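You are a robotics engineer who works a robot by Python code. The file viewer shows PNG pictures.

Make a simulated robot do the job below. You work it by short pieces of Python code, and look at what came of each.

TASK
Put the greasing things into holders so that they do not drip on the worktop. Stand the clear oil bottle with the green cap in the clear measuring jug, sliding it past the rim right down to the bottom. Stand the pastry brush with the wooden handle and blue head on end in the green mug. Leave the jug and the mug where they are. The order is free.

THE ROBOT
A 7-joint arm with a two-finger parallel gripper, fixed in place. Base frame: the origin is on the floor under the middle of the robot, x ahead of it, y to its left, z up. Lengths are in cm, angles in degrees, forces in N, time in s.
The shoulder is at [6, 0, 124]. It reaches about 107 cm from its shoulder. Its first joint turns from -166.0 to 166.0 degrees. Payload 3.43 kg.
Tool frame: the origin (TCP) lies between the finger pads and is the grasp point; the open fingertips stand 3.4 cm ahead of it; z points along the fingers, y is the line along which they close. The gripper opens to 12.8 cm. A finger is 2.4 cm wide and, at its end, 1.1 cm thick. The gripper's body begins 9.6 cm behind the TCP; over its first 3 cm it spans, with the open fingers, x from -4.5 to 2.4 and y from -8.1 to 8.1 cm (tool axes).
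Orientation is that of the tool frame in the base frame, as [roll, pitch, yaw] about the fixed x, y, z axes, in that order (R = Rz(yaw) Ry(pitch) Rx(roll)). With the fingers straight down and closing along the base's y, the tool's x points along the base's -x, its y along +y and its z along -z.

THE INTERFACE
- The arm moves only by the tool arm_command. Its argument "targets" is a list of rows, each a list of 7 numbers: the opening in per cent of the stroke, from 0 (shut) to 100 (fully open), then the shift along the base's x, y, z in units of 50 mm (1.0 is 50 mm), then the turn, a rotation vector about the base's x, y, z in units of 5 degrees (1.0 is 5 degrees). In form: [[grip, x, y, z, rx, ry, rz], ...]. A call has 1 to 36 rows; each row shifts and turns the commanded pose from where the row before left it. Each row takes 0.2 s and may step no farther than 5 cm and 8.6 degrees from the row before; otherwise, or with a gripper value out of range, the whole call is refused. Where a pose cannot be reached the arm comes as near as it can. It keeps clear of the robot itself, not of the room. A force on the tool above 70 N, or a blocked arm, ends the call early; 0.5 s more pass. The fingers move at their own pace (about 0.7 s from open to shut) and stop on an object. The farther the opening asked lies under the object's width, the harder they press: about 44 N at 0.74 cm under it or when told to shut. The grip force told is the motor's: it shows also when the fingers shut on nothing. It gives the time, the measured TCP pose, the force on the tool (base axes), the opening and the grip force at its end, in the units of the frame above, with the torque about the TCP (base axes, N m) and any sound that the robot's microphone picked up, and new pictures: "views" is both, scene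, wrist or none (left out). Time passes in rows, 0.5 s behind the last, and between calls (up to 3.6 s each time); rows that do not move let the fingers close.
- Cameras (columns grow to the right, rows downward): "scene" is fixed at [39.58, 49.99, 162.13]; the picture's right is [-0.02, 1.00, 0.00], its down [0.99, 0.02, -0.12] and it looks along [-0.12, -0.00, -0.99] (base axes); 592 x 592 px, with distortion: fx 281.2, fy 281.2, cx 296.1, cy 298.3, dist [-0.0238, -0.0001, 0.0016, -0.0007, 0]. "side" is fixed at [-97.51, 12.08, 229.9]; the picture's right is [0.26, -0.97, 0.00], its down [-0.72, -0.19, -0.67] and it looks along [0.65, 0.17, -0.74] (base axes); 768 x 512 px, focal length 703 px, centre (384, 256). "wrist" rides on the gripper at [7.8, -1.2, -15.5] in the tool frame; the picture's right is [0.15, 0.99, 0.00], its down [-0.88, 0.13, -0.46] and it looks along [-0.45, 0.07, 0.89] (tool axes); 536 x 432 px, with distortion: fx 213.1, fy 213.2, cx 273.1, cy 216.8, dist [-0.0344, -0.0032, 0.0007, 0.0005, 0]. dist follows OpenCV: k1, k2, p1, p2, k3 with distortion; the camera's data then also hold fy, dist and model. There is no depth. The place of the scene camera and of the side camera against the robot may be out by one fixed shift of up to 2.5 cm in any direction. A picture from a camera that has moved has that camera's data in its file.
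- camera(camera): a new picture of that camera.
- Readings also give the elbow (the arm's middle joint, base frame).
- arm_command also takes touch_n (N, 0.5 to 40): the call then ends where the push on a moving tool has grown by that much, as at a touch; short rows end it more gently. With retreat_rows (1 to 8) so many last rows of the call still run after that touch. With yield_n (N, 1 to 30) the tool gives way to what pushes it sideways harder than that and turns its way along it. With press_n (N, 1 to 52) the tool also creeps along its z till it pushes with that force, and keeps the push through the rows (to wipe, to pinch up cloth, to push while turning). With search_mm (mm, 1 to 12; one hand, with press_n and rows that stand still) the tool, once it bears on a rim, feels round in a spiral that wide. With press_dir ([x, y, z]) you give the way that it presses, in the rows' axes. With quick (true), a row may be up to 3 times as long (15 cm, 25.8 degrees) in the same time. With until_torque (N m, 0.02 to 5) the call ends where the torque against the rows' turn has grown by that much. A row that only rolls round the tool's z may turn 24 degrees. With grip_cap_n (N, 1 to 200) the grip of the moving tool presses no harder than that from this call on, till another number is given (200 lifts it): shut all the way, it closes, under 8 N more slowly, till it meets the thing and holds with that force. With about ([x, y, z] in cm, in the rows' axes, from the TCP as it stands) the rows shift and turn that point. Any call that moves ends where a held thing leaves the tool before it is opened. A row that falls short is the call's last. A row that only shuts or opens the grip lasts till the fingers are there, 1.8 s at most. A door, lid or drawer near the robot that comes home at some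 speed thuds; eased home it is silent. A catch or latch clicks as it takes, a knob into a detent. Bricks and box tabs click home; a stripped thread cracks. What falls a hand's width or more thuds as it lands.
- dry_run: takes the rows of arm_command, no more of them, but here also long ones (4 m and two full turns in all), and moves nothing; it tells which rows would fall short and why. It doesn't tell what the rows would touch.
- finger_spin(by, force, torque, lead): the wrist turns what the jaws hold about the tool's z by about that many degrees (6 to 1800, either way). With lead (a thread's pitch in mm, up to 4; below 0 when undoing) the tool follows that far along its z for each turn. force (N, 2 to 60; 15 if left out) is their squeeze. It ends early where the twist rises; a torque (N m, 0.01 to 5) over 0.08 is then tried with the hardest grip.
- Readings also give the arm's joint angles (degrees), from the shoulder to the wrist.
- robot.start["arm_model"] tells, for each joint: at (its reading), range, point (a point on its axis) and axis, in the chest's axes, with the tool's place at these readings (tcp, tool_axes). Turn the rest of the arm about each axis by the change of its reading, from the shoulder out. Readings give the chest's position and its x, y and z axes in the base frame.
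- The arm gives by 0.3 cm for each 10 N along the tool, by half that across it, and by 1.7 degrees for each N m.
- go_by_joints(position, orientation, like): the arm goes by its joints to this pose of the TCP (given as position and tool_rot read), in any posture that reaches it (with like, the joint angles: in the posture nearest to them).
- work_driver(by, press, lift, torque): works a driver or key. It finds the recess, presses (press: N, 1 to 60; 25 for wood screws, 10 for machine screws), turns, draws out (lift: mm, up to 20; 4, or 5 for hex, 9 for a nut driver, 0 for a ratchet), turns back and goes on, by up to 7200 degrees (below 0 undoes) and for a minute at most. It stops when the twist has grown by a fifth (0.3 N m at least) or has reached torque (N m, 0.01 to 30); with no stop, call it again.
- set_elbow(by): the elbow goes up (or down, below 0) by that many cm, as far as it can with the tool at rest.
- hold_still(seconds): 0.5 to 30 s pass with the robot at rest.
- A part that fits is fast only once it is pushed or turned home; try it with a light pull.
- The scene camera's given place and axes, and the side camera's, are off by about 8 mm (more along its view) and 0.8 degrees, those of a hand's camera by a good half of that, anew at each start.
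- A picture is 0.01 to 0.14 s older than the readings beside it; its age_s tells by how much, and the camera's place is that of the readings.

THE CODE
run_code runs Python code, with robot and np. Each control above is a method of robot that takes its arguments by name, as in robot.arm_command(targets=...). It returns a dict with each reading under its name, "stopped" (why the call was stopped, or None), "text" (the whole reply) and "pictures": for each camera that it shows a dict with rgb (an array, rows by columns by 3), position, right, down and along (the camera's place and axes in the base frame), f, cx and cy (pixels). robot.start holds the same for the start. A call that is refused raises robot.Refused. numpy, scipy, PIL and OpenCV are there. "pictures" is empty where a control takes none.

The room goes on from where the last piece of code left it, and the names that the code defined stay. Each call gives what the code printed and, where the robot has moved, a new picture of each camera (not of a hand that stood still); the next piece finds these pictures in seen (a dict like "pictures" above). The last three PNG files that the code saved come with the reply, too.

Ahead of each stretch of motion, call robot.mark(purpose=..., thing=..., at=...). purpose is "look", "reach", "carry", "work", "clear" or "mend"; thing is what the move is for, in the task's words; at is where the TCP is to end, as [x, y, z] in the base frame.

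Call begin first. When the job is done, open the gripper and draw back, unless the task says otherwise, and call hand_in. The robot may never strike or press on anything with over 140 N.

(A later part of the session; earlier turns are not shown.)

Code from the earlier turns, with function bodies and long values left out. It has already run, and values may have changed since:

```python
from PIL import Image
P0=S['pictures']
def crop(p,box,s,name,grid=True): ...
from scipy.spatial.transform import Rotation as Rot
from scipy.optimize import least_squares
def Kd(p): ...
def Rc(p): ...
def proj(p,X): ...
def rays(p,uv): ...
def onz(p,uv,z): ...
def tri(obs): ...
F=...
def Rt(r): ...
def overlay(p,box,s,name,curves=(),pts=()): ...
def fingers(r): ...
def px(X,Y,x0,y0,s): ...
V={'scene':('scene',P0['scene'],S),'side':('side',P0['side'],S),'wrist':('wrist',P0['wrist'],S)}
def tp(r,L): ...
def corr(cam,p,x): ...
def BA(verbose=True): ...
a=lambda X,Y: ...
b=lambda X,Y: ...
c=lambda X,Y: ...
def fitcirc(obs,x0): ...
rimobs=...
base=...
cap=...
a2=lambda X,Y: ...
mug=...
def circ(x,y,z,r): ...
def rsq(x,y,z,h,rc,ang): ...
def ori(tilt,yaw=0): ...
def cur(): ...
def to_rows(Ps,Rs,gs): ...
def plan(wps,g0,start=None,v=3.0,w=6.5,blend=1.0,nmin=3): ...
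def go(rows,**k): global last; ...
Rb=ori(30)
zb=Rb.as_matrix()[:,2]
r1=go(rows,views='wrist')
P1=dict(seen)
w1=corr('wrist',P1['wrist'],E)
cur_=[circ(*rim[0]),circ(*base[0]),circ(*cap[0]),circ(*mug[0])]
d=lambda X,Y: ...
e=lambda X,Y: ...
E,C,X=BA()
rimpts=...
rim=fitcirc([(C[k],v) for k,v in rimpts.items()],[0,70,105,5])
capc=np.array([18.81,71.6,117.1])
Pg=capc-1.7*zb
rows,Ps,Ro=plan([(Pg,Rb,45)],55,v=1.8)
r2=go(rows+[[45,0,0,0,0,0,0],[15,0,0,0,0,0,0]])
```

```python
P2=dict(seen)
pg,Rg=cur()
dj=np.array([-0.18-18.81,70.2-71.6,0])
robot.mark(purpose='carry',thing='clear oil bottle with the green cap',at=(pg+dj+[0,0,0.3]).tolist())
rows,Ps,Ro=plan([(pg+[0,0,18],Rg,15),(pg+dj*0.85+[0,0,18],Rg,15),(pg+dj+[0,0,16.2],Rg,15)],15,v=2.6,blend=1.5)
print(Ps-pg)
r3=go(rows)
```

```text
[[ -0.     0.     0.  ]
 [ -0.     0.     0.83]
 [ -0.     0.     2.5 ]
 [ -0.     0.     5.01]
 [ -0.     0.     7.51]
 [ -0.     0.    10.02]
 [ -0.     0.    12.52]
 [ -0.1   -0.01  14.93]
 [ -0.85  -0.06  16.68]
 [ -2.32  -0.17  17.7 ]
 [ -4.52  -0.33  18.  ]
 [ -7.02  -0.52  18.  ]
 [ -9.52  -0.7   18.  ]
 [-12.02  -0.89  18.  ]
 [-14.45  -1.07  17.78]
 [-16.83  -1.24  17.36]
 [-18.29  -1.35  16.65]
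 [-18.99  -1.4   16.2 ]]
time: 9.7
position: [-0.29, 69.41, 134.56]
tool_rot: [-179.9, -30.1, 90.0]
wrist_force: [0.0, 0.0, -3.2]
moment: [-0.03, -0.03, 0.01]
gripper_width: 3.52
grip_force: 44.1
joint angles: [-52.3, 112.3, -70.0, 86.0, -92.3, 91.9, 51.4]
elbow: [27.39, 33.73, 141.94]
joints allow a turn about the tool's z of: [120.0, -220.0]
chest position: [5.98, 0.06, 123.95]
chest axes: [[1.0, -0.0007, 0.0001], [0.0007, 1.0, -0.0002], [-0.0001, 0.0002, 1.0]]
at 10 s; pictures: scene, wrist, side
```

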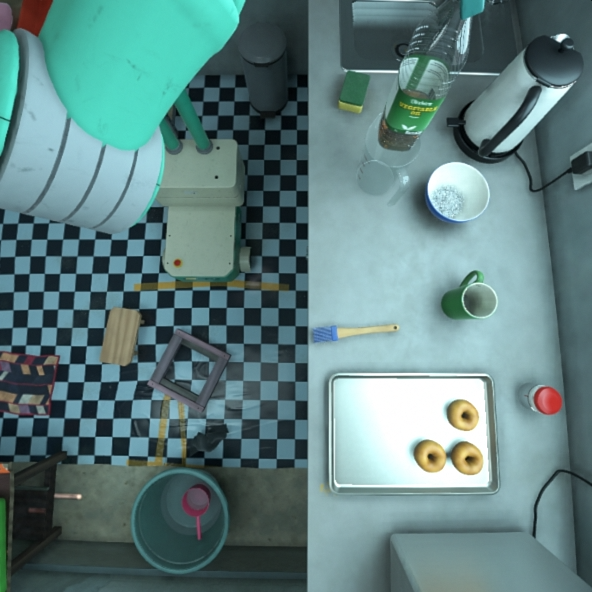

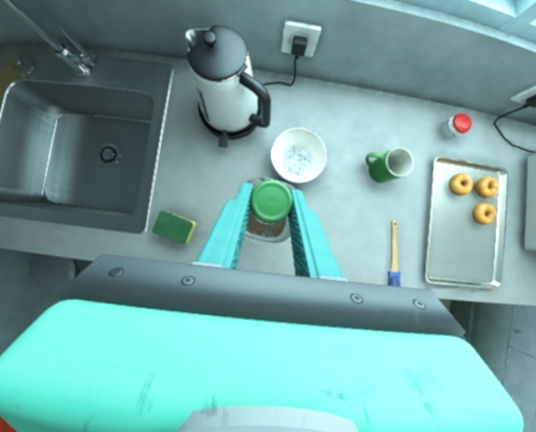

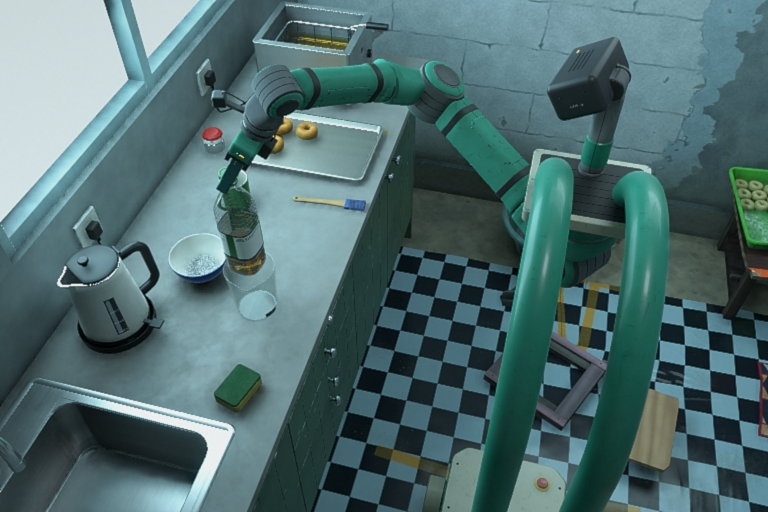

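```python
P3=dict(seen)
def bott(x,y,dz): return [rsq(x,y,91.3+dz,3.6,2.5,-6),rsq(x,y,104+dz,3.95,2.6,-6),circ(x,y,118.28+dz,1.75)]
dd=np.array(r3['position'])-pg; print(dd,dj)
cs=bott(18.81+dd[0],71.6+dd[1],dd[2])+[circ(*rim[0])]
def pair(cam,Pa,ca,boxa,Pb,cb,boxb,s,name):
    overlay(corr(cam,Pa[cam],E),boxa,s,'t.jpg',ca); A=np.array(Image.open('t.jpg'))
    overlay(corr(cam,Pb[cam],E),boxb,s,'t.jpg',cb); B=np.array(Image.open('t.jpg'))
    Image.fromarray(np.hstack([A,B])).save(name)
pair('scene',P0,bott(18.81,71.6,0),(355,140,455,280),P3,cs,(355,45,455,185),7,'a.png')
pair('side',P0,bott(18.81,71.6,0),(230,155,310,295),P3,cs,(205,160,285,300),7,'b.png')
```

```text
[-19.08  -1.17  16.16] [-18.99  -1.4    0.  ]
at 10 s; pictures: a.png, b.png
```

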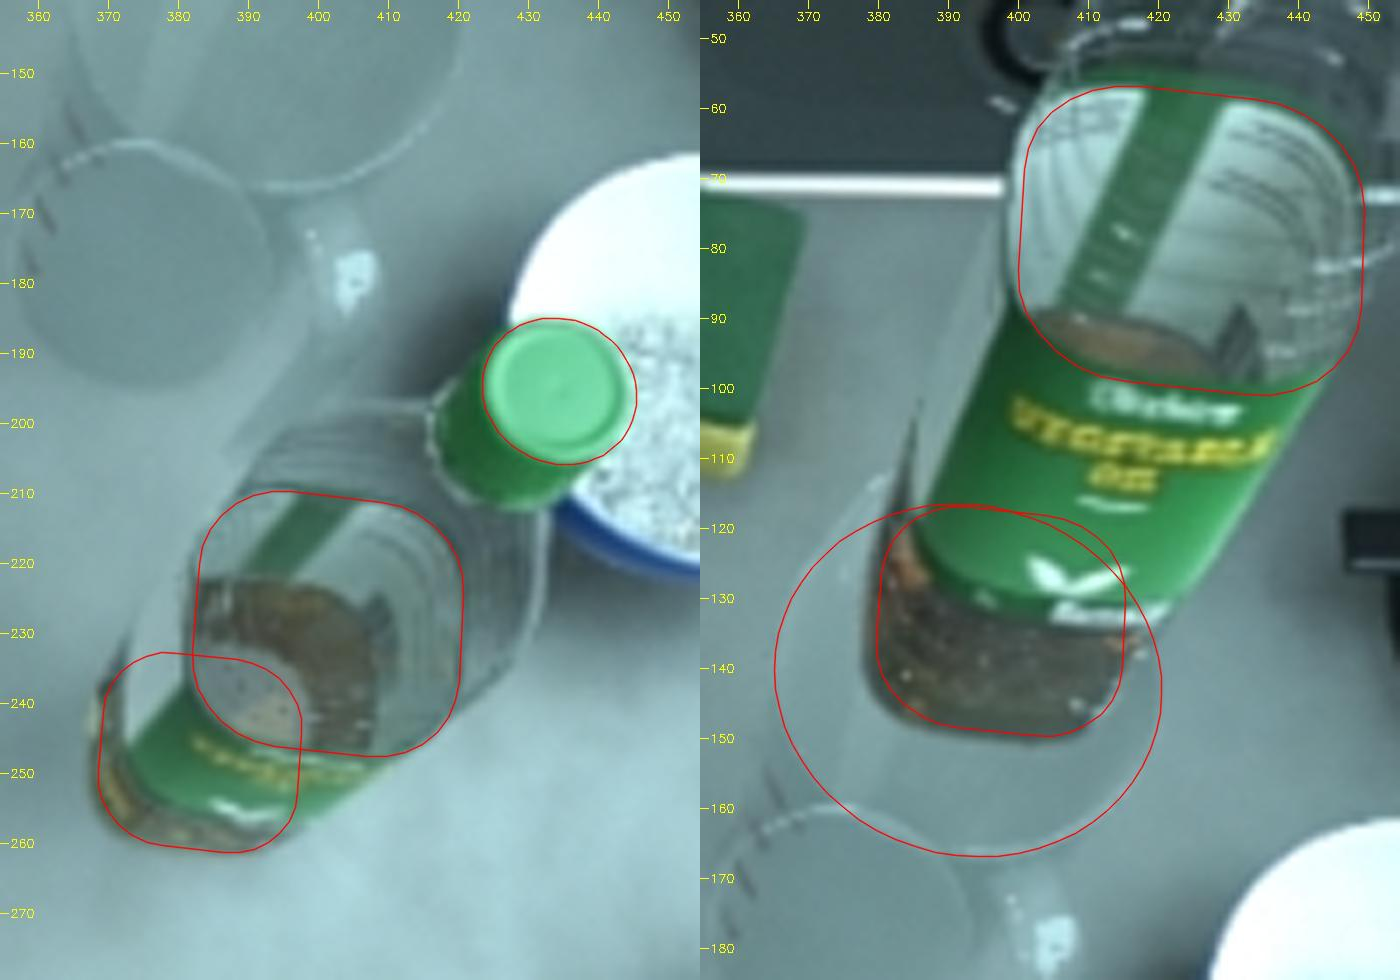

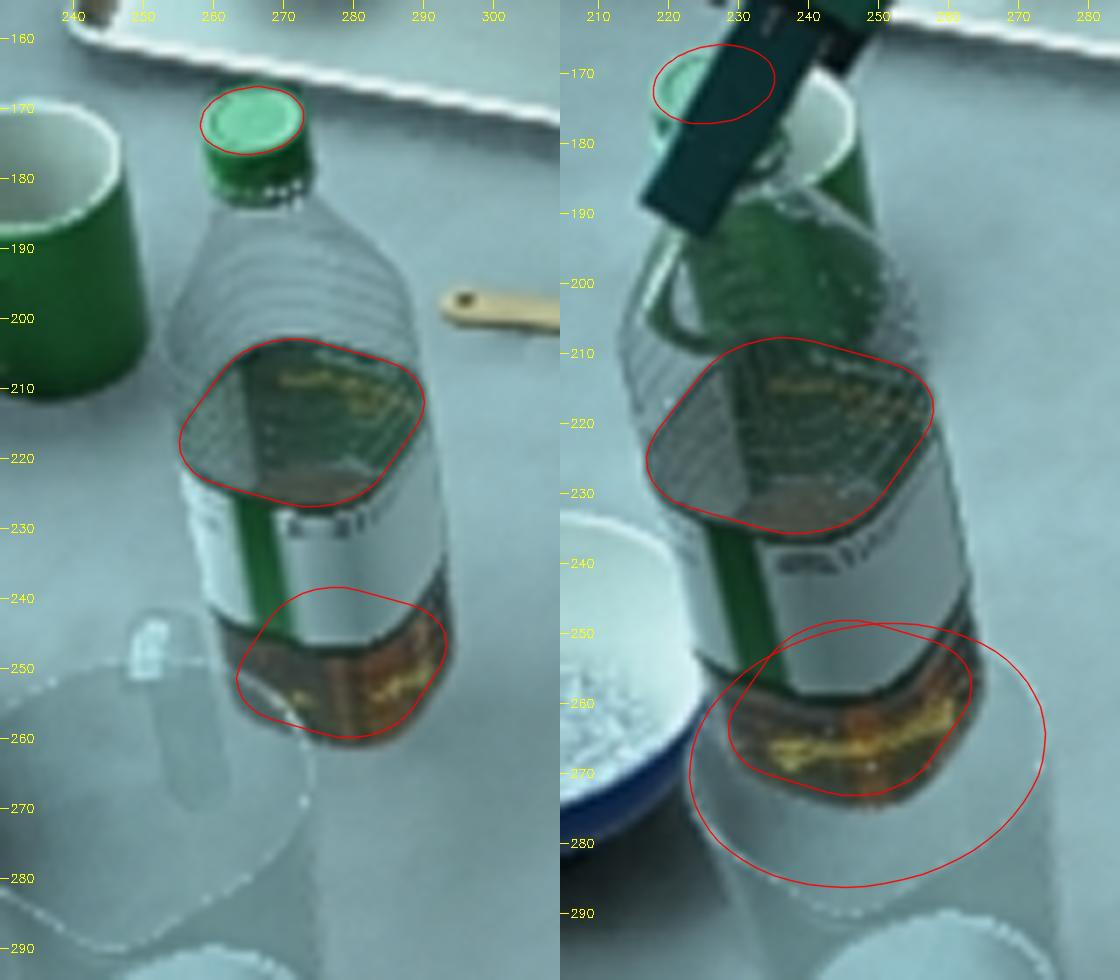

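```python
p,R=cur()
robot.mark(purpose='carry',thing='clear oil bottle with the green cap',at=[-0.2,69.35,118.7])
rows,Ps,Ro=plan([(p+[0.08,-0.08,-12],R,15)],15,v=2.0)
r4=go(rows)
if r4['stopped'] is None and r4['wrist_force'][2]<-1:
    r5=go([[15,0,0,-0.1,0,0,0]]*6+[[15,0,0,-0.05,0,0,0]]*6,touch_n=4)
```

```text
time: 11.9
position: [-0.16, 69.08, 122.66]
tool_rot: [-179.9, -30.1, 90.0]
wrist_force: [-0.3, -0.5, -3.3]
moment: [0.0, 0.05, 0.02]
gripper_width: 3.52
grip_force: 43.9
joint angles: [-49.3, 104.3, -76.2, 97.2, -99.5, 85.7, 58.3]
elbow: [30.24, 34.37, 135.75]
joints allow a turn about the tool's z of: [120.0, -230.0]
chest position: [6.0, 0.06, 123.95]
chest axes: [[1.0, 0.0001, 0.0001], [-0.0001, 1.0, -0.0002], [-0.0001, 0.0002, 1.0]]
time: 14.8
position: [-0.11, 69.11, 118.84]
tool_rot: [-179.7, -30.2, 89.7]
wrist_force: [0.0, 0.5, -2.8]
moment: [-0.01, 0.11, 0.02]
gripper_width: 3.52
grip_force: 44.2
joint angles: [-48.6, 101.8, -78.7, 99.5, -102.2, 83.5, 60.0]
elbow: [31.03, 34.14, 133.5]
joints allow a turn about the tool's z of: [120.0, -230.0]
chest position: [5.99, 0.06, 123.94]
chest axes: [[1.0, 0.0004, 0.0001], [-0.0004, 1.0, -0.0002], [-0.0001, 0.0002, 1.0]]
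stopped in row 11: the force on the tool changed by as much as was asked; the commanded pose now lies on the row's line, as far along as the tool got
at 15 s; pictures: scene, wrist, side
```

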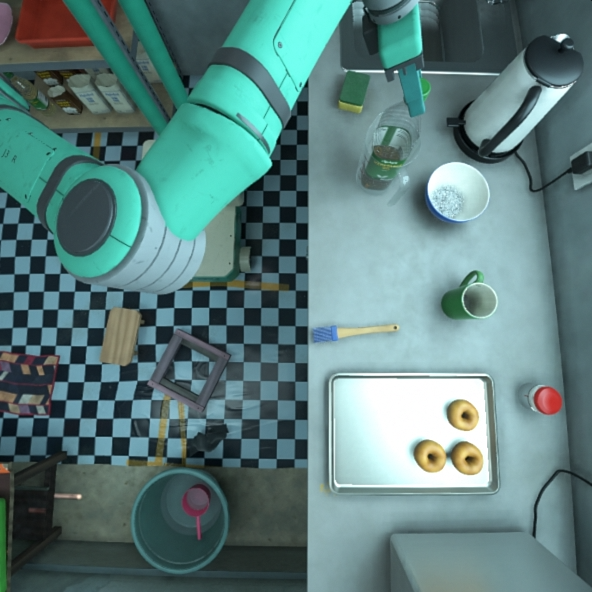

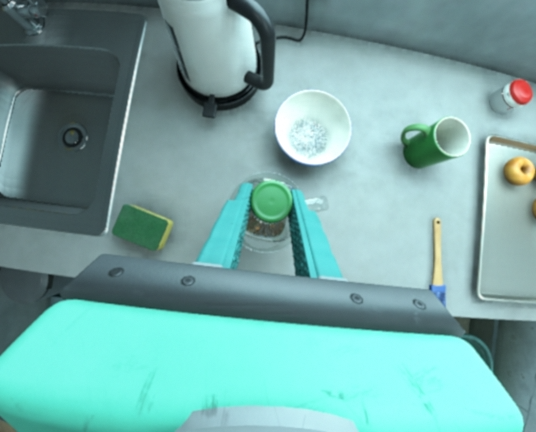

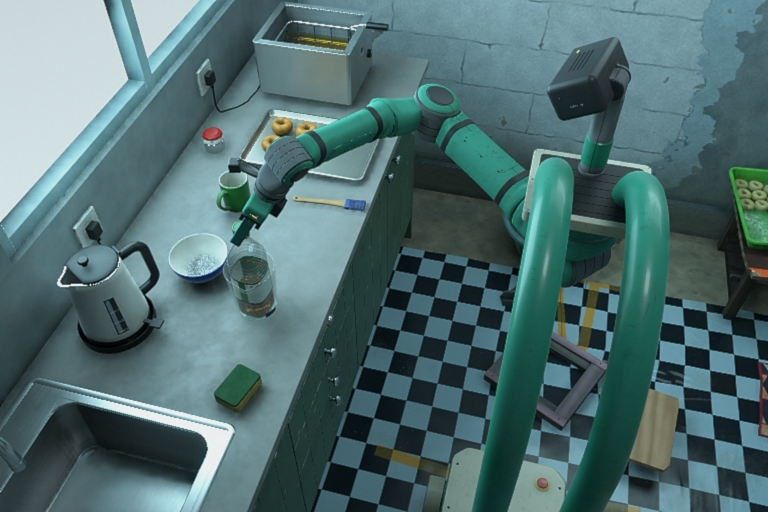

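```python
P5=dict(seen)
ims=[]
for P,box in ((P2,(335,205,385,310)),(P3,(370,205,420,310)),(P5,(412,205,462,310))):
    overlay(corr('wrist',P['wrist'],E),box,9,'t.jpg',[],[X['hole'],X['ferr'],X['tip']]); ims.append(np.array(Image.open('t.jpg')))
Image.fromarray(np.hstack(ims)).save('a.png')
pair('side',P0,[],(210,215,290,330),P5,[],(210,215,290,330),8,'b.png')
pair('scene',P0,[],(350,95,435,210),P5,[],(350,95,435,210),8,'c.png')
```

```text
at 15 s; pictures: a.png, b.png, c.png
```

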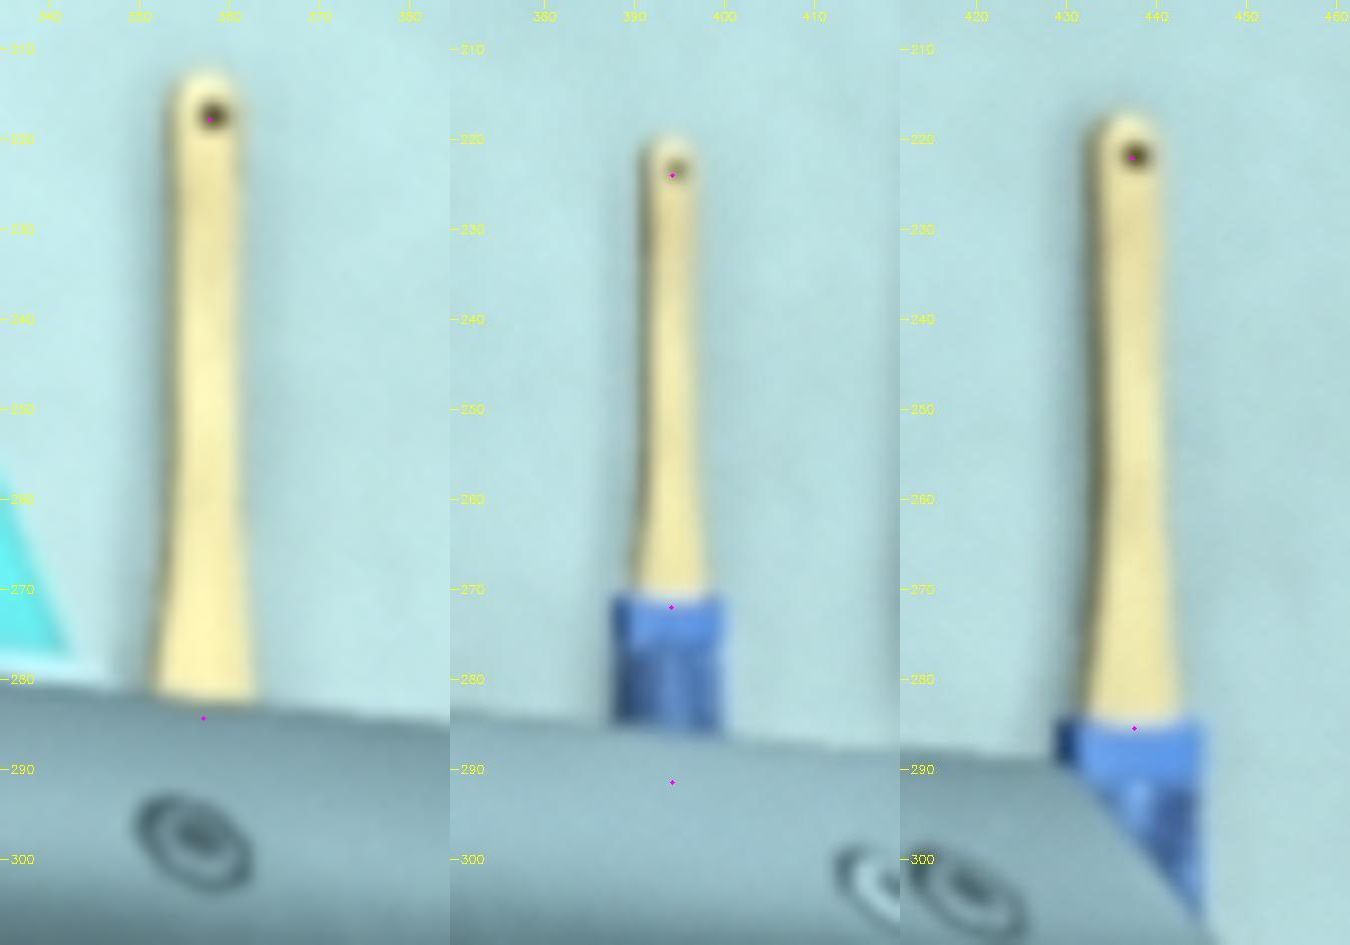

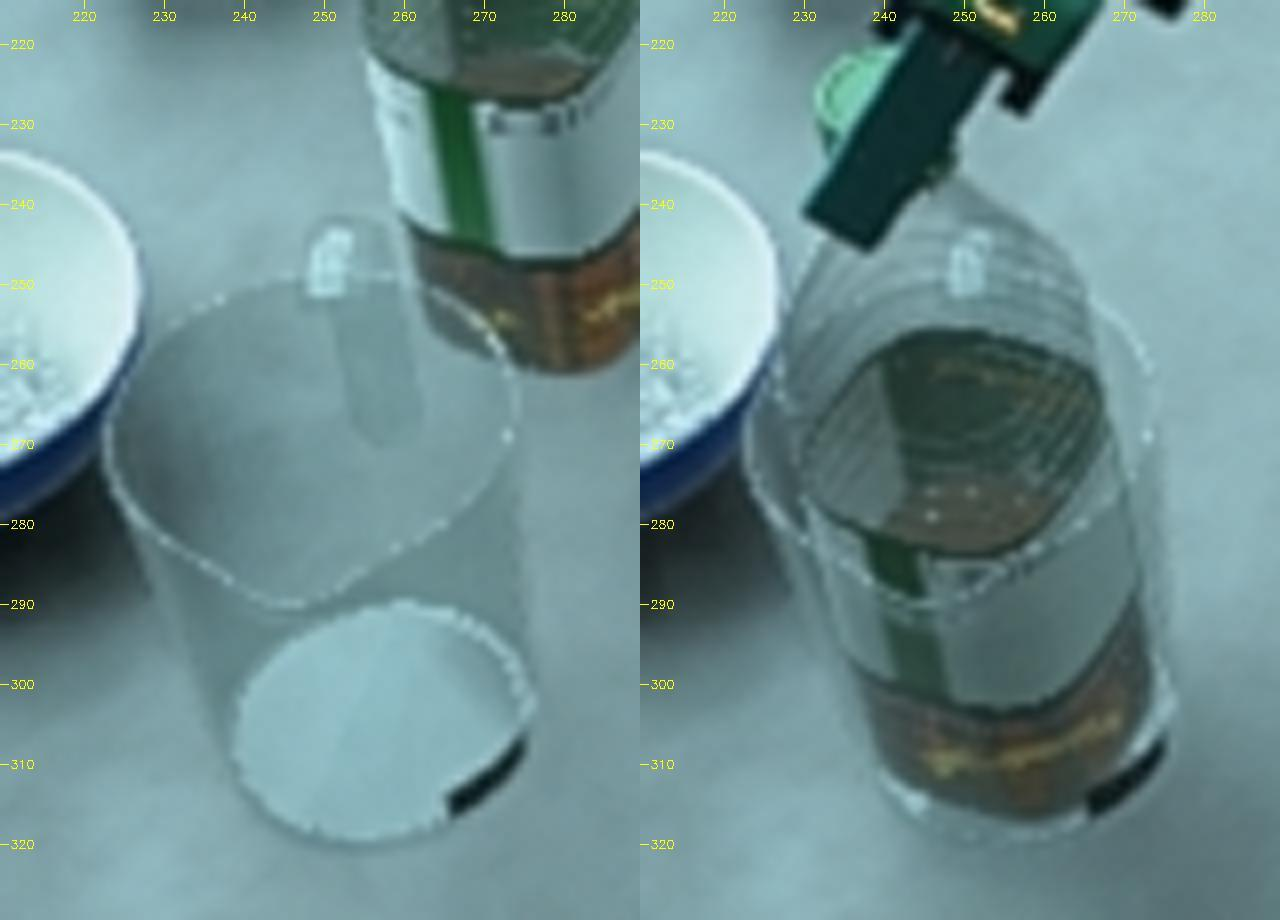

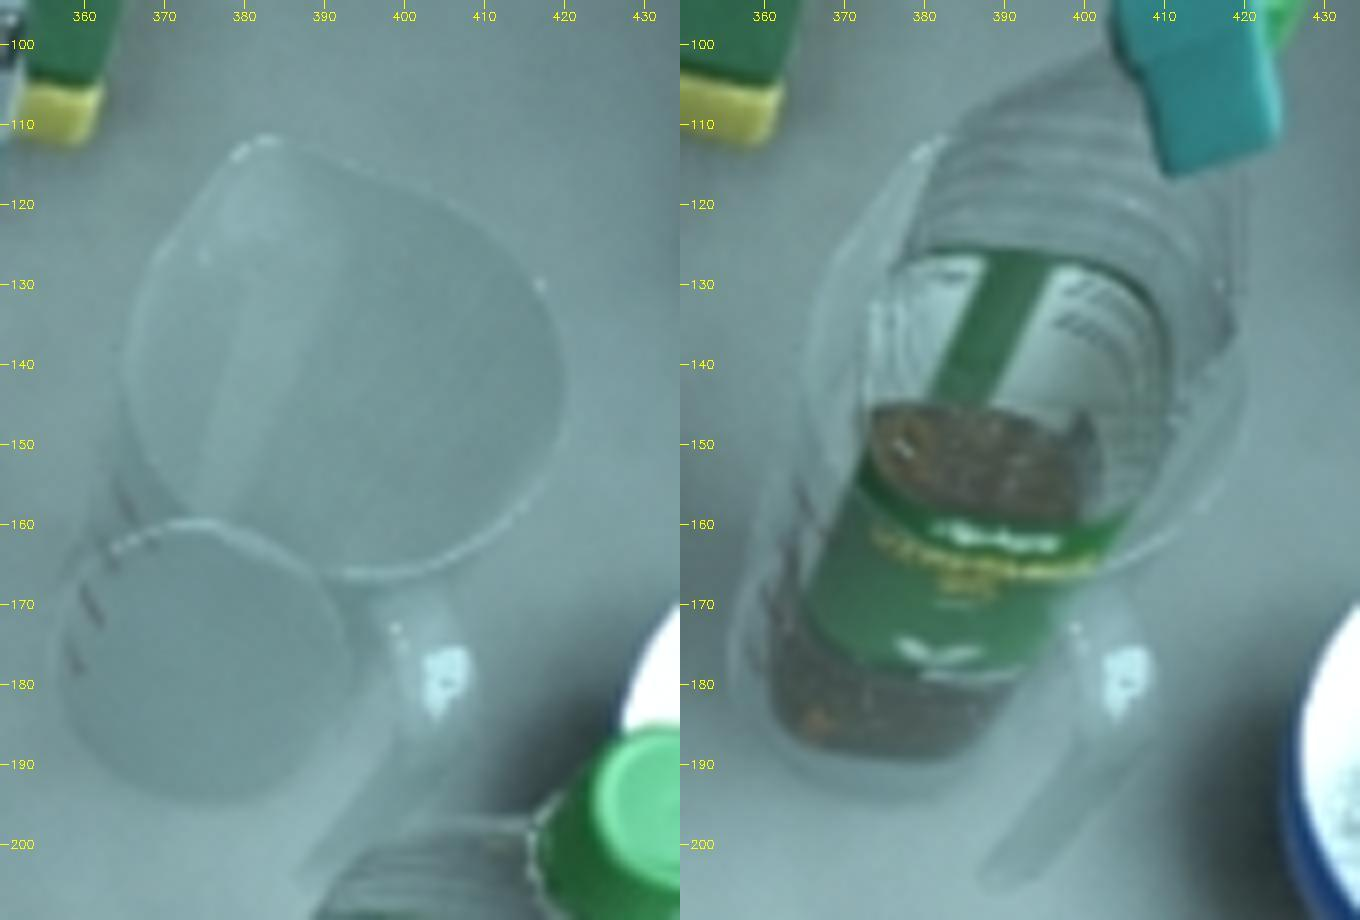

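```python
V['w2']=('wrist',P2['wrist'],r2);V['w3']=('wrist',P3['wrist'],r3);V['w5']=('wrist',P5['wrist'],r5)
F['hole'].update(w2=px(213,115,335,205,9),w3=px(676-450,169,370,205,9),w5=px(1136-900,155,412,205,9))
F['ferr'].update(w3=px(671-450,601,370,205,9),w5=px(1135-900,724,412,205,9))
E,C,X=BA(False)
for k in ('hole','ferr','tip','mug','cable','jugbase'): print(k,X[k])
from scipy.ndimage import map_coordinates
# worktop front edge: strongest gradient across predicted line
def edgepts(v,xs):
    p=C[v]; g=p['rgb'].astype(float).mean(2); out=[]
    for x in xs:
        q=proj(p,[x,52.8,90.6])[0]; n=proj(p,[x,53.8,90.6])[0]-q; n/=np.linalg.norm(n)
        t=np.arange(-5,5,0.1); L=q+t[:,None]*n
        pr=map_coordinates(g,[L[:,1],L[:,0]],order=3); gr=np.gradient(pr); i=gr.argmax(); out.append(L[i])
    return np.array(out)
ed={'scene':edgepts('scene',np.arange(10,60,5)),'side':edgepts('side',np.arange(10,60,5)),'wrist':edgepts('wrist',np.arange(10,42,5))}
for z in (90,90.5,91):
    print(z)
    for v in ed: print('  ',v,onz(C[v],ed[v],z)[:,1])
mg=X['mug']
pair('scene',P0,[circ(mg[0],mg[1],90.6,3.9)],(432,262,505,330),P0,[],(432,262,505,330),9,'a.png')
pair('side',P0,[circ(mg[0],mg[1],90.6,3.9)],(205,160,265,220),P0,[],(205,160,265,220),10,'b.png')
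for nm,uv in dict(end=px(598,405,300,260,6),w1=px(480,394,300,260,6),w2=px(484,434,300,260,6),h1=px(200,394,300,260,6),h2=px(208,486,300,260,6),t1=px(76,408,300,260,6),t2=px(85,496,300,260,6)).items(): print(nm,onz(C['scene'],uv,91.4))
```

```text
hole [38.94 73.81 91.52]
ferr [40.24 59.65 91.58]
tip [40.84 53.94 91.7 ]
mug [ 33.14  89.27 100.18]
cable [ 72.23 111.77  91.04]
jugbase [-0.23 70.11 91.03]
90
   scene [52.85 52.72 52.77 52.7  52.72 52.82 52.67 52.8  52.7  52.8 ]
   side [52.98 53.01 52.95 53.01 53.01 52.98 53.04 52.98 52.92 53.28]
   wrist [52.76 52.78 52.75 52.8  52.77 52.74 52.71]
90.5
   scene [52.83 52.7  52.75 52.68 52.7  52.8  52.66 52.78 52.68 52.78]
   side [52.83 52.86 52.8  52.86 52.86 52.83 52.89 52.83 52.77 53.13]
   wrist [52.71 52.72 52.7  52.74 52.71 52.68 52.65]
91
   scene [52.81 52.68 52.73 52.66 52.69 52.79 52.64 52.76 52.67 52.76]
   side [52.68 52.71 52.65 52.71 52.71 52.68 52.74 52.68 52.62 52.98]
   wrist [52.65 52.67 52.64 52.68 52.65 52.62 52.59]
end [[38.85 74.87 91.4 ]]
w1 [[38.44 70.09 91.4 ]]
w2 [[40.04 70.21 91.4 ]]
h1 [[38.51 58.77 91.4 ]]
h2 [[42.18 59.06 91.4 ]]
t1 [[39.1  53.77 91.4 ]]
t2 [[42.6  54.13 91.4 ]]
at 15 s; pictures: a.png, b.png
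```

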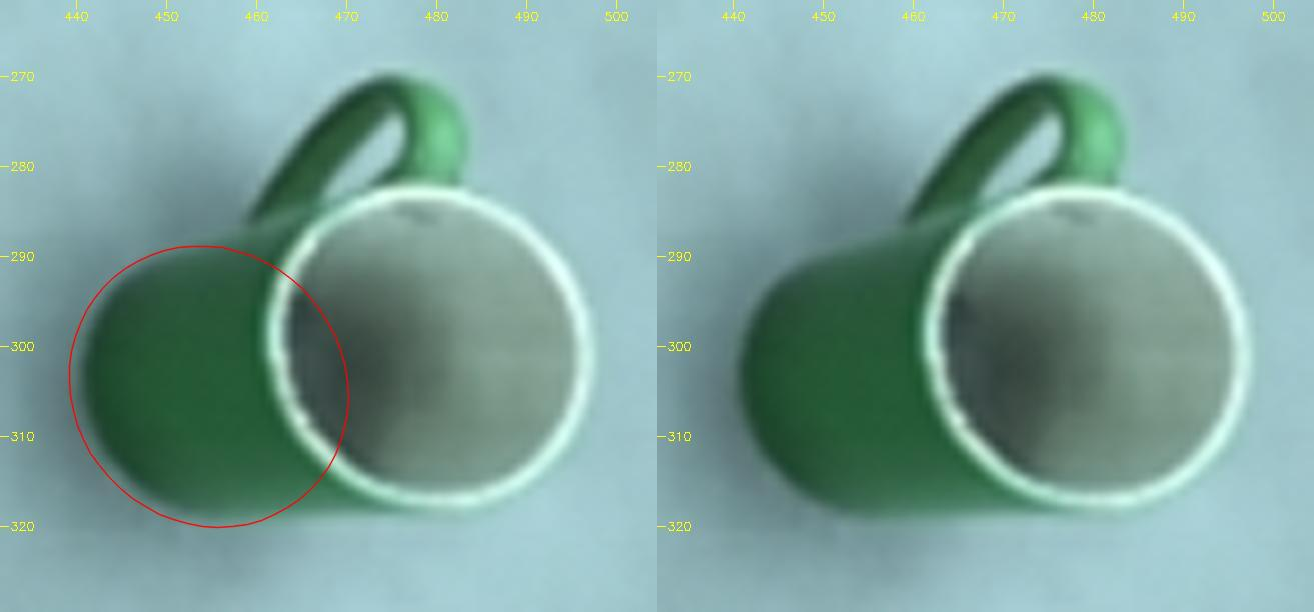

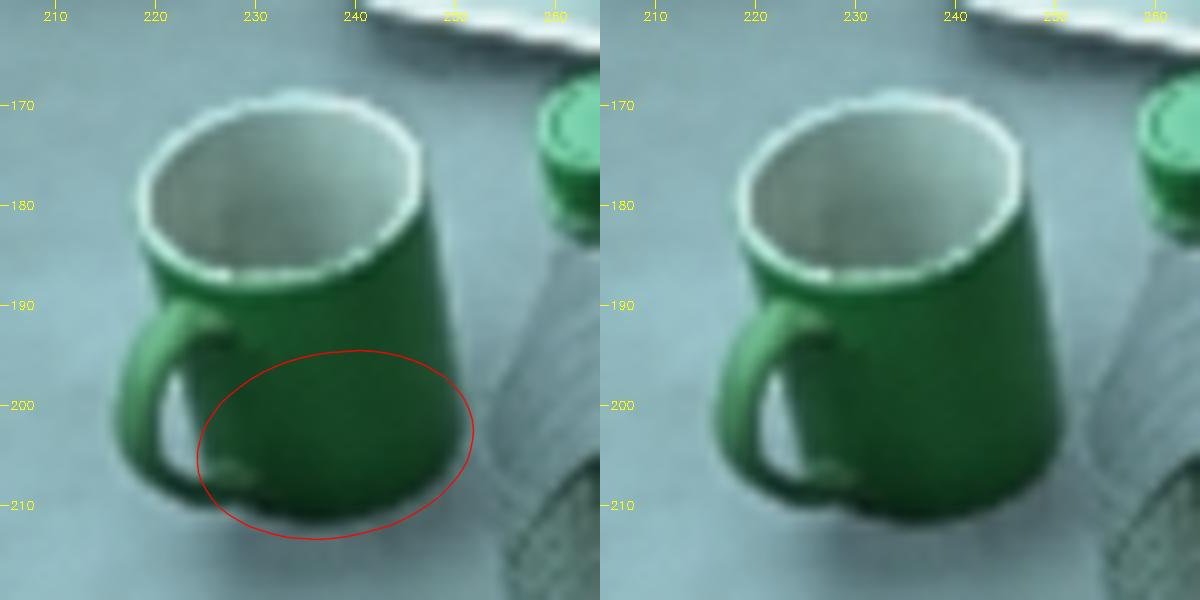

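```python
p,R=cur()
Rk=ori(0,5.45); Pk=np.array([39.38,68.9,94.3])
p0=p+[0,0,-0.1]
rows,Ps,Ro=plan([(p0-7.5*zb,R,50),(np.array([14,66,124.5]),ori(22,2),45),(Pk+[0,0,8],Rk,36),(Pk+[0,0,1.5],Rk,36)],50,start=(p0,R),v=3.2,blend=1.0)
print(Ps[:10])
robot.mark(purpose='clear',thing='clear oil bottle with the green cap',at=p0.tolist())
r6=go([[15,0,0,-0.02,0,0,0],[50,0,0,0,0,0,0]])
robot.mark(purpose='reach',thing='pastry brush with the wooden handle and blue head',at=Pk.tolist())
r7=go(rows)
```

```text
[[ -0.11  69.11 118.74]
 [ -0.11  68.59 119.63]
 [ -0.11  67.56 121.42]
 [  0.23  66.2  123.79]
 [  1.89  65.55 124.95]
 [  4.78  65.58 124.98]
 [  7.87  65.72 124.82]
 [ 10.96  65.86 124.65]
 [ 13.83  66.04 123.95]
 [ 16.36  66.27 122.43]]
time: 15.4
position: [-0.11, 69.28, 118.74]
tool_rot: [179.8, -30.1, 89.9]
wrist_force: [0.3, 1.2, 0.7]
moment: [0.05, -0.02, 0.0]
gripper_width: 6.43
grip_force: 0.0
joint angles: [-48.9, 102.0, -79.0, 99.5, -102.5, 83.6, 60.1]
elbow: [30.8, 34.48, 133.78]
joints allow a turn about the tool's z of: [120.0, -230.0]
chest position: [6.0, 0.05, 123.95]
chest axes: [[1.0, 0.0, 0.0001], [0.0, 1.0, -0.0001], [-0.0001, 0.0001, 1.0]]
time: 20.2
position: [39.27, 68.86, 95.97]
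tool_rot: [179.6, 0.0, 95.5]
wrist_force: [-0.3, -0.4, -0.6]
moment: [0.0, -0.01, 0.02]
gripper_width: 4.53
grip_force: 0.1
joint angles: [-38.5, 87.0, -88.9, 54.9, -93.5, 89.1, -2.1]
elbow: [37.49, 30.1, 121.97]
joints allow a turn about the tool's z of: [170.0, -170.0]
chest position: [5.99, 0.05, 123.94]
chest axes: [[1.0, 0.0002, 0.0001], [-0.0002, 1.0, -0.0001], [-0.0001, 0.0001, 1.0]]
at 20 s; pictures: scene, wrist, side
```

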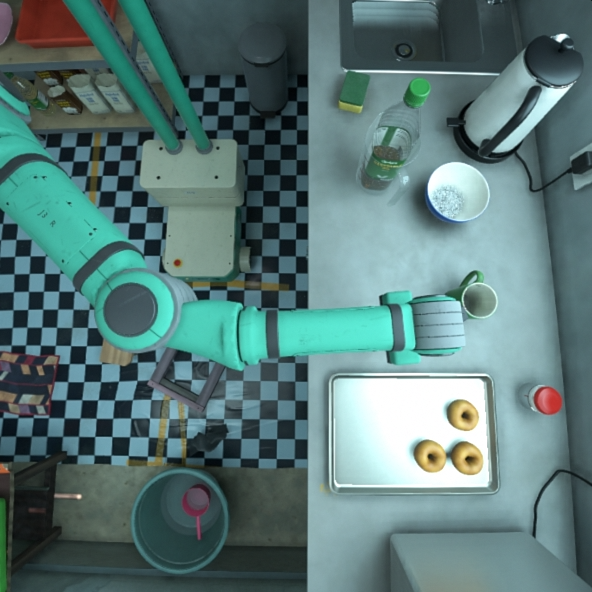

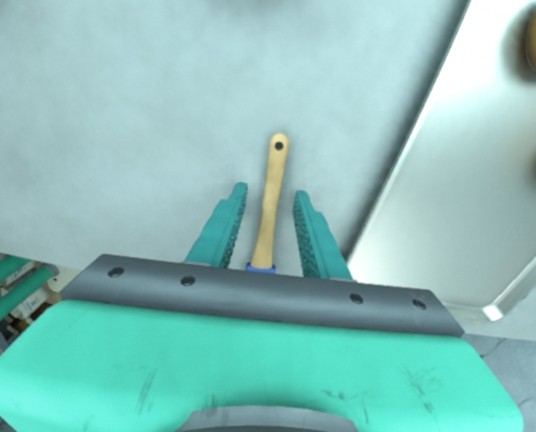

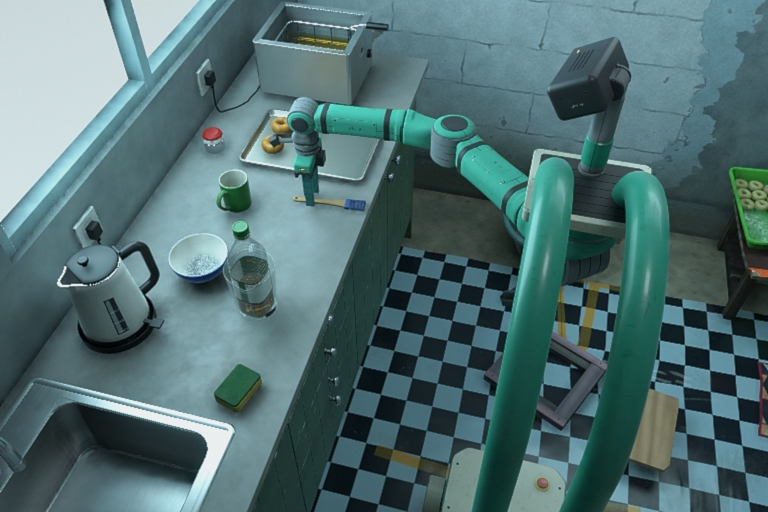

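```python
P7=dict(seen)
print(proj(corr('wrist',P7['wrist'],E),[X['hole'],X['ferr']]))
robot.mark(purpose='reach',thing='pastry brush with the wooden handle and blue head',at=[39.35,68.9,94.25])
r8=go([[36,0.005,0,-0.12,0,0,0],[36,0.005,0,-0.1,0,0,0],[36,0,0,-0.06,0,0,0],[36,0,0,-0.05,0,0,0]],touch_n=3)
pre=[[36,0,0,0.02,0,0,0]] if r8['stopped'] else []
r9=go(pre+[[0,0,0,0,0,0,0]])
```

```text
[[280.13 145.54]
 [261.34 267.61]]
time: 21.8
position: [39.28, 68.94, 94.38]
tool_rot: [179.8, -0.1, 95.6]
wrist_force: [-0.7, 0.2, 0.6]
moment: [0.0, 0.05, 0.0]
gripper_width: 4.53
grip_force: 0.6
joint angles: [-38.5, 86.0, -89.5, 54.7, -93.9, 88.0, -2.2]
elbow: [37.49, 30.2, 121.08]
joints allow a turn about the tool's z of: [170.0, -170.0]
chest position: [5.95, 0.05, 123.94]
chest axes: [[1.0, 0.0015, 0.0001], [-0.0015, 1.0, -0.0001], [-0.0001, 0.0001, 1.0]]
stopped in row 4: the force on the tool changed by as much as was asked; the commanded pose now lies on the row's line, as far along as the tool got
time: 22.5
position: [39.3, 68.87, 94.56]
tool_rot: [179.7, -0.1, 95.4]
wrist_force: [0.1, 0.1, 0.4]
moment: [-0.07, 0.01, -0.03]
gripper_width: 1.55
grip_force: 43.7
joint angles: [-38.4, 86.1, -89.4, 54.9, -93.8, 88.1, -2.1]
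elbow: [37.33, 30.06, 121.48]
joints allow a turn about the tool's z of: [170.0, -170.0]
chest position: [6.0, 0.05, 123.94]
chest axes: [[1.0, -0.0001, 0.0001], [0.0001, 1.0, -0.0001], [-0.0001, 0.0001, 1.0]]
at 23 s; pictures: scene, wrist, side
```

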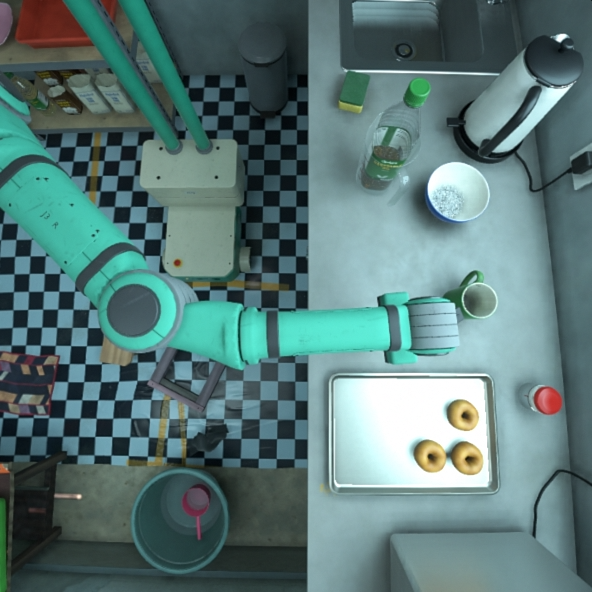

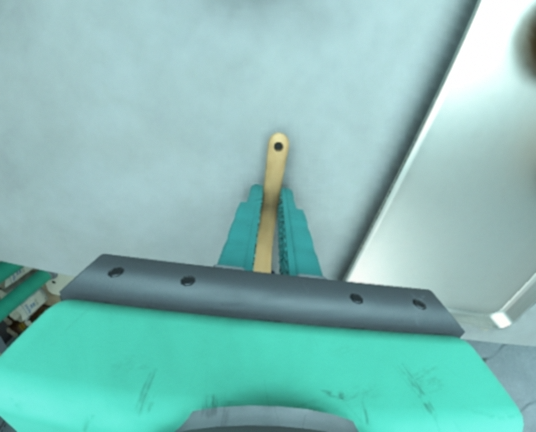

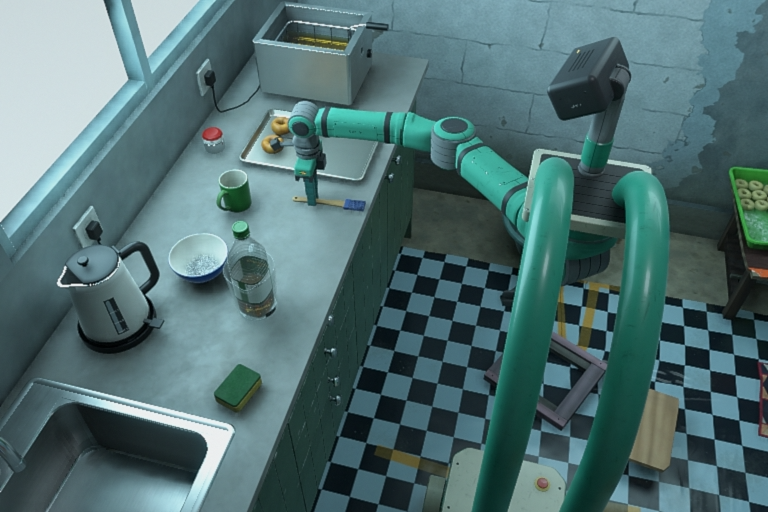

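```python
P9=dict(seen)
p,R=cur()
tipL=np.array([-15.0,0,3.1])
Rm=ori(90,-15); mg=np.array([33.13,89.28,100.2])
Pm=mg+[0,0,2.2]-Rm.apply(tipL)
rows,Ps,Ro=plan([(p+[0,0,7],R,0),(np.array([35.5,78,117]),ori(52,-6),0),(Pm+[0,-1,1.5],ori(85,-14),0),(Pm,Rm,0)],0,v=2.8,w=6,blend=1.3)
print(np.c_[Ps,np.array([a+r.apply(tipL) for a,r in zip(Ps,Ro)])])
print(robot.dry_run(targets=rows)['text'])
```

```text
[[ 39.3   68.87  94.56  40.73  53.94  91.43]
 [ 39.3   68.87  95.49  40.73  53.94  92.36]
 [ 39.3   68.87  97.34  40.73  53.94  94.21]
 [ 39.24  69.02  99.96  40.62  54.13  96.62]
 [ 39.03  69.52 102.22  40.26  54.81  98.13]
 [ 38.67  70.38 104.12  39.65  56.06  98.79]
 [ 38.24  71.41 105.85  38.94  57.68  99.09]
 [ 37.82  72.43 107.58  38.24  59.45  99.46]
 [ 37.39  73.46 109.31  37.56  61.36  99.92]
 [ 36.97  74.48 111.05  36.89  63.4  100.47]
 [ 36.54  75.5  112.78  36.25  65.56 101.13]
 [ 36.11  76.53 114.51  35.63  67.83 101.91]
 [ 35.66  77.6  116.    35.05  70.23 102.58]
 [ 35.17  78.75 117.    34.54  72.78 102.91]
 [ 34.63  80.   117.52  34.1   75.47 102.9 ]
 [ 34.08  81.27 117.85  33.71  78.24 102.84]
 [ 33.52  82.55 118.19  33.37  81.02 102.95]
 [ 32.97  83.82 118.49  33.07  83.82 103.17]
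 [ 32.52  85.08 118.42  32.93  86.59 103.18]
 [ 32.33  85.9  117.98  32.98  88.4  102.89]
 [ 32.33  86.29 117.4   33.13  89.28 102.4 ]]
would fall short: row 18, 19, 20 (row 18: joint 5 at its end (1 is at the shoulder); short by 1.1 cm and 5.0 degrees; another posture of the arm reaches the last pose)
at 23 s; pictures: scene, wrist, side
```

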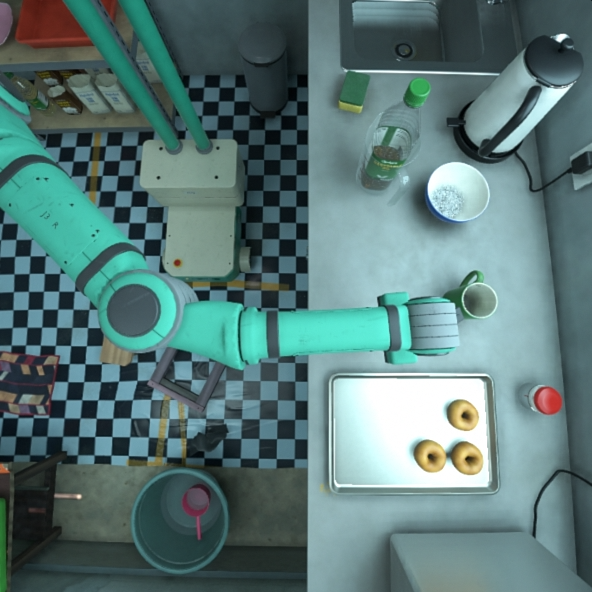

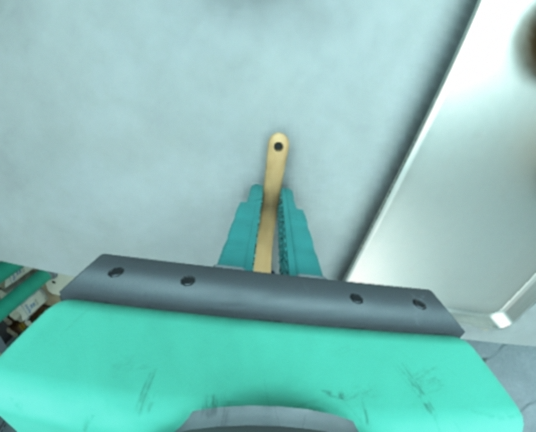

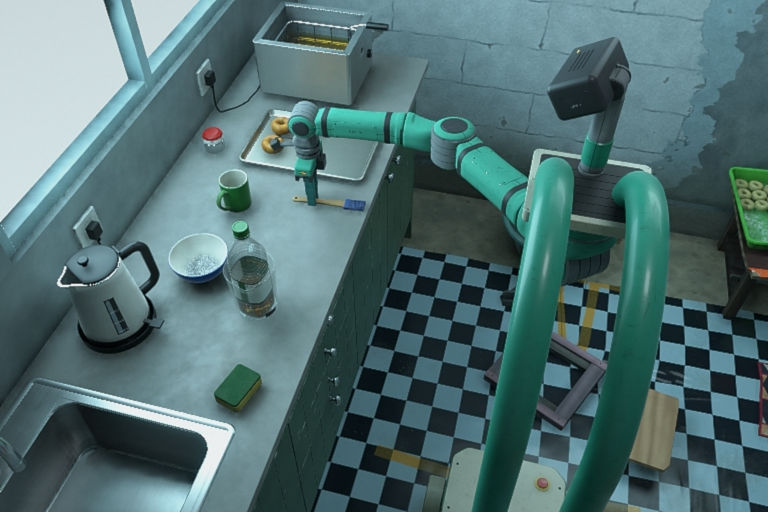

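```python
def full(yaw,tilt):
    Rm=ori(tilt,yaw); u=Rot.from_euler('z',yaw,degrees=True).apply([0,1,0])
    Pm=mg+[0,0,2.2]-Rm.apply(tipL)
    rows,Ps,Ro=plan([(p+[0,0,7],R,0),(np.r_[p[:2]*0.5+Pm[:2]*0.5,117],ori(tilt*.55,(yaw+5)/2),0),(Pm-1.5*u+[0,0,1.3],ori(tilt-3,yaw),0),(Pm,Rm,0)],0,v=2.8,w=6,blend=1.3)
    Pe=np.r_[mg[:2],91.3]-1.0*u-Rm.apply(tipL)
    zt=Rm.apply([0,0,1])
    more=to_rows([Pm,Pe,Pe-6*zt,Pe-16*zt+[0,0,6]],[Rm]*4,[0]*4)
    return rows,more,Ps,Ro
for yaw in (-10,0,5,12):
    for tilt in (70,76,84,90):
        rows,more,Ps,Ro=full(yaw,tilt)
        print(yaw,tilt,len(rows),robot.dry_run(targets=rows+more)['text'])
```

```text
-10 70 18 every row is in reach
-10 76 18 would fall short: row 20 (row 20: joint 5 at its end (1 is at the shoulder); short by 2.1 cm and 0.0 degrees; another posture of the arm reaches the last pose)
-10 84 19 would fall short: row 19, 20, 21, 22 (row 19: joint 5 at its end (1 is at the shoulder); short by 0.8 cm and 1.0 degrees; another posture of the arm reaches the last pose)
-10 90 20 would fall short: row 18, 19, 20, 21 (row 18: joint 5 at its end (1 is at the shoulder); short by 0.5 cm and 2.0 degrees; another posture of the arm reaches the last pose)
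0 70 17 every row is in reach
0 76 18 every row is in reach
0 84 19 every row is in reach
0 90 20 every row is in reach
5 70 17 every row is in reach
5 76 18 every row is in reach
5 84 19 every row is in reach
5 90 20 every row is in reach
12 70 17 every row is in reach
12 76 18 every row is in reach
12 84 19 every row is in reach
12 90 20 every row is in reach
at 23 s; pictures: scene, wrist, side
```

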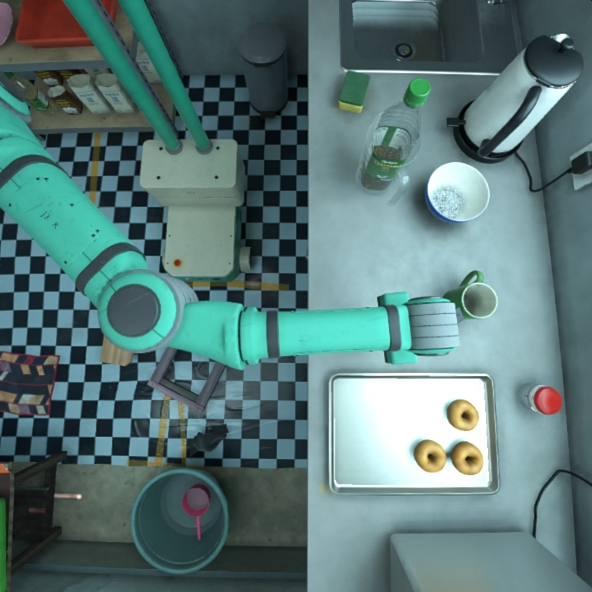

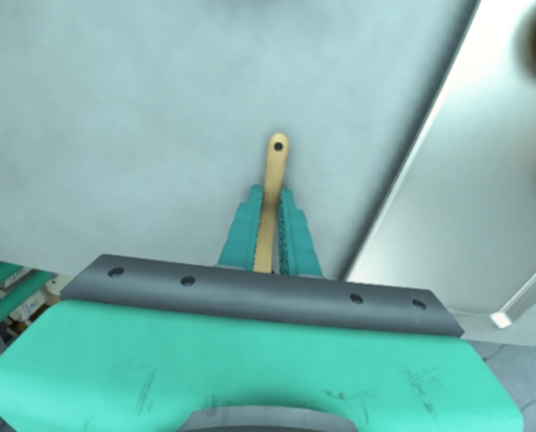

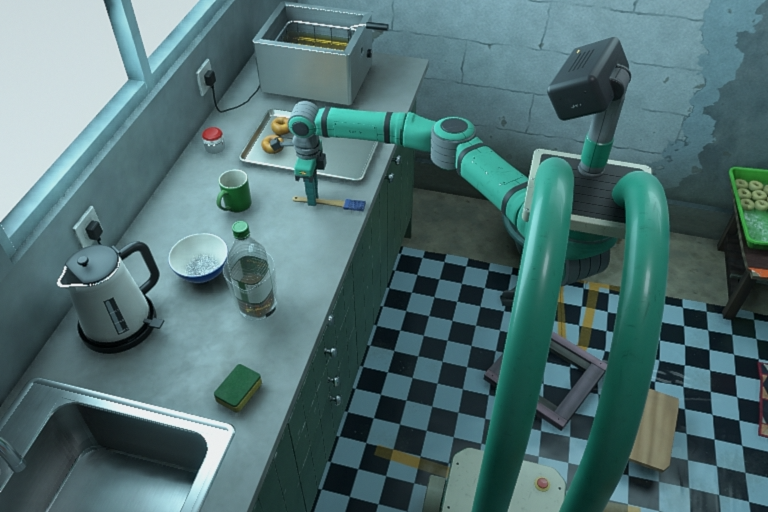

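```python
rows,more,Ps,Ro=full(5,71)
print(np.array([a+r.apply(tipL) for a,r in zip(Ps,Ro)])[-7:])
Rm=ori(71,5); u=Rot.from_euler('z',5,degrees=True).apply([0,1,0])
Pe=np.r_[mg[:2],91.7]-0.9*u-Rm.apply(tipL)
robot.mark(purpose='carry',thing='pastry brush with the wooden handle and blue head',at=Pe.tolist())
r10=go(rows)
```

```text
[[ 36.54  72.27 104.57]
 [ 35.82  75.54 104.34]
 [ 35.07  78.95 104.01]
 [ 34.31  82.44 103.82]
 [ 33.62  85.92 103.48]
 [ 33.22  88.21 103.06]
 [ 33.13  89.28 102.4 ]]
time: 26.4
position: [32.96, 91.28, 117.7]
tool_rot: [179.4, -70.7, 95.8]
wrist_force: [0.6, -0.3, -0.3]
moment: [0.04, -0.02, 0.0]
gripper_width: 1.55
grip_force: 44.0
joint angles: [-38.3, 81.8, -72.4, 64.5, -114.0, 31.7, 8.8]
elbow: [37.26, 29.8, 118.96]
joints allow a turn about the tool's z of: [210.0, -280.0]
chest position: [5.95, 0.04, 123.94]
chest axes: [[1.0, -0.0014, 0.0001], [0.0014, 1.0, -0.0001], [-0.0001, 0.0001, 1.0]]
at 26 s; pictures: scene, wrist, side
```

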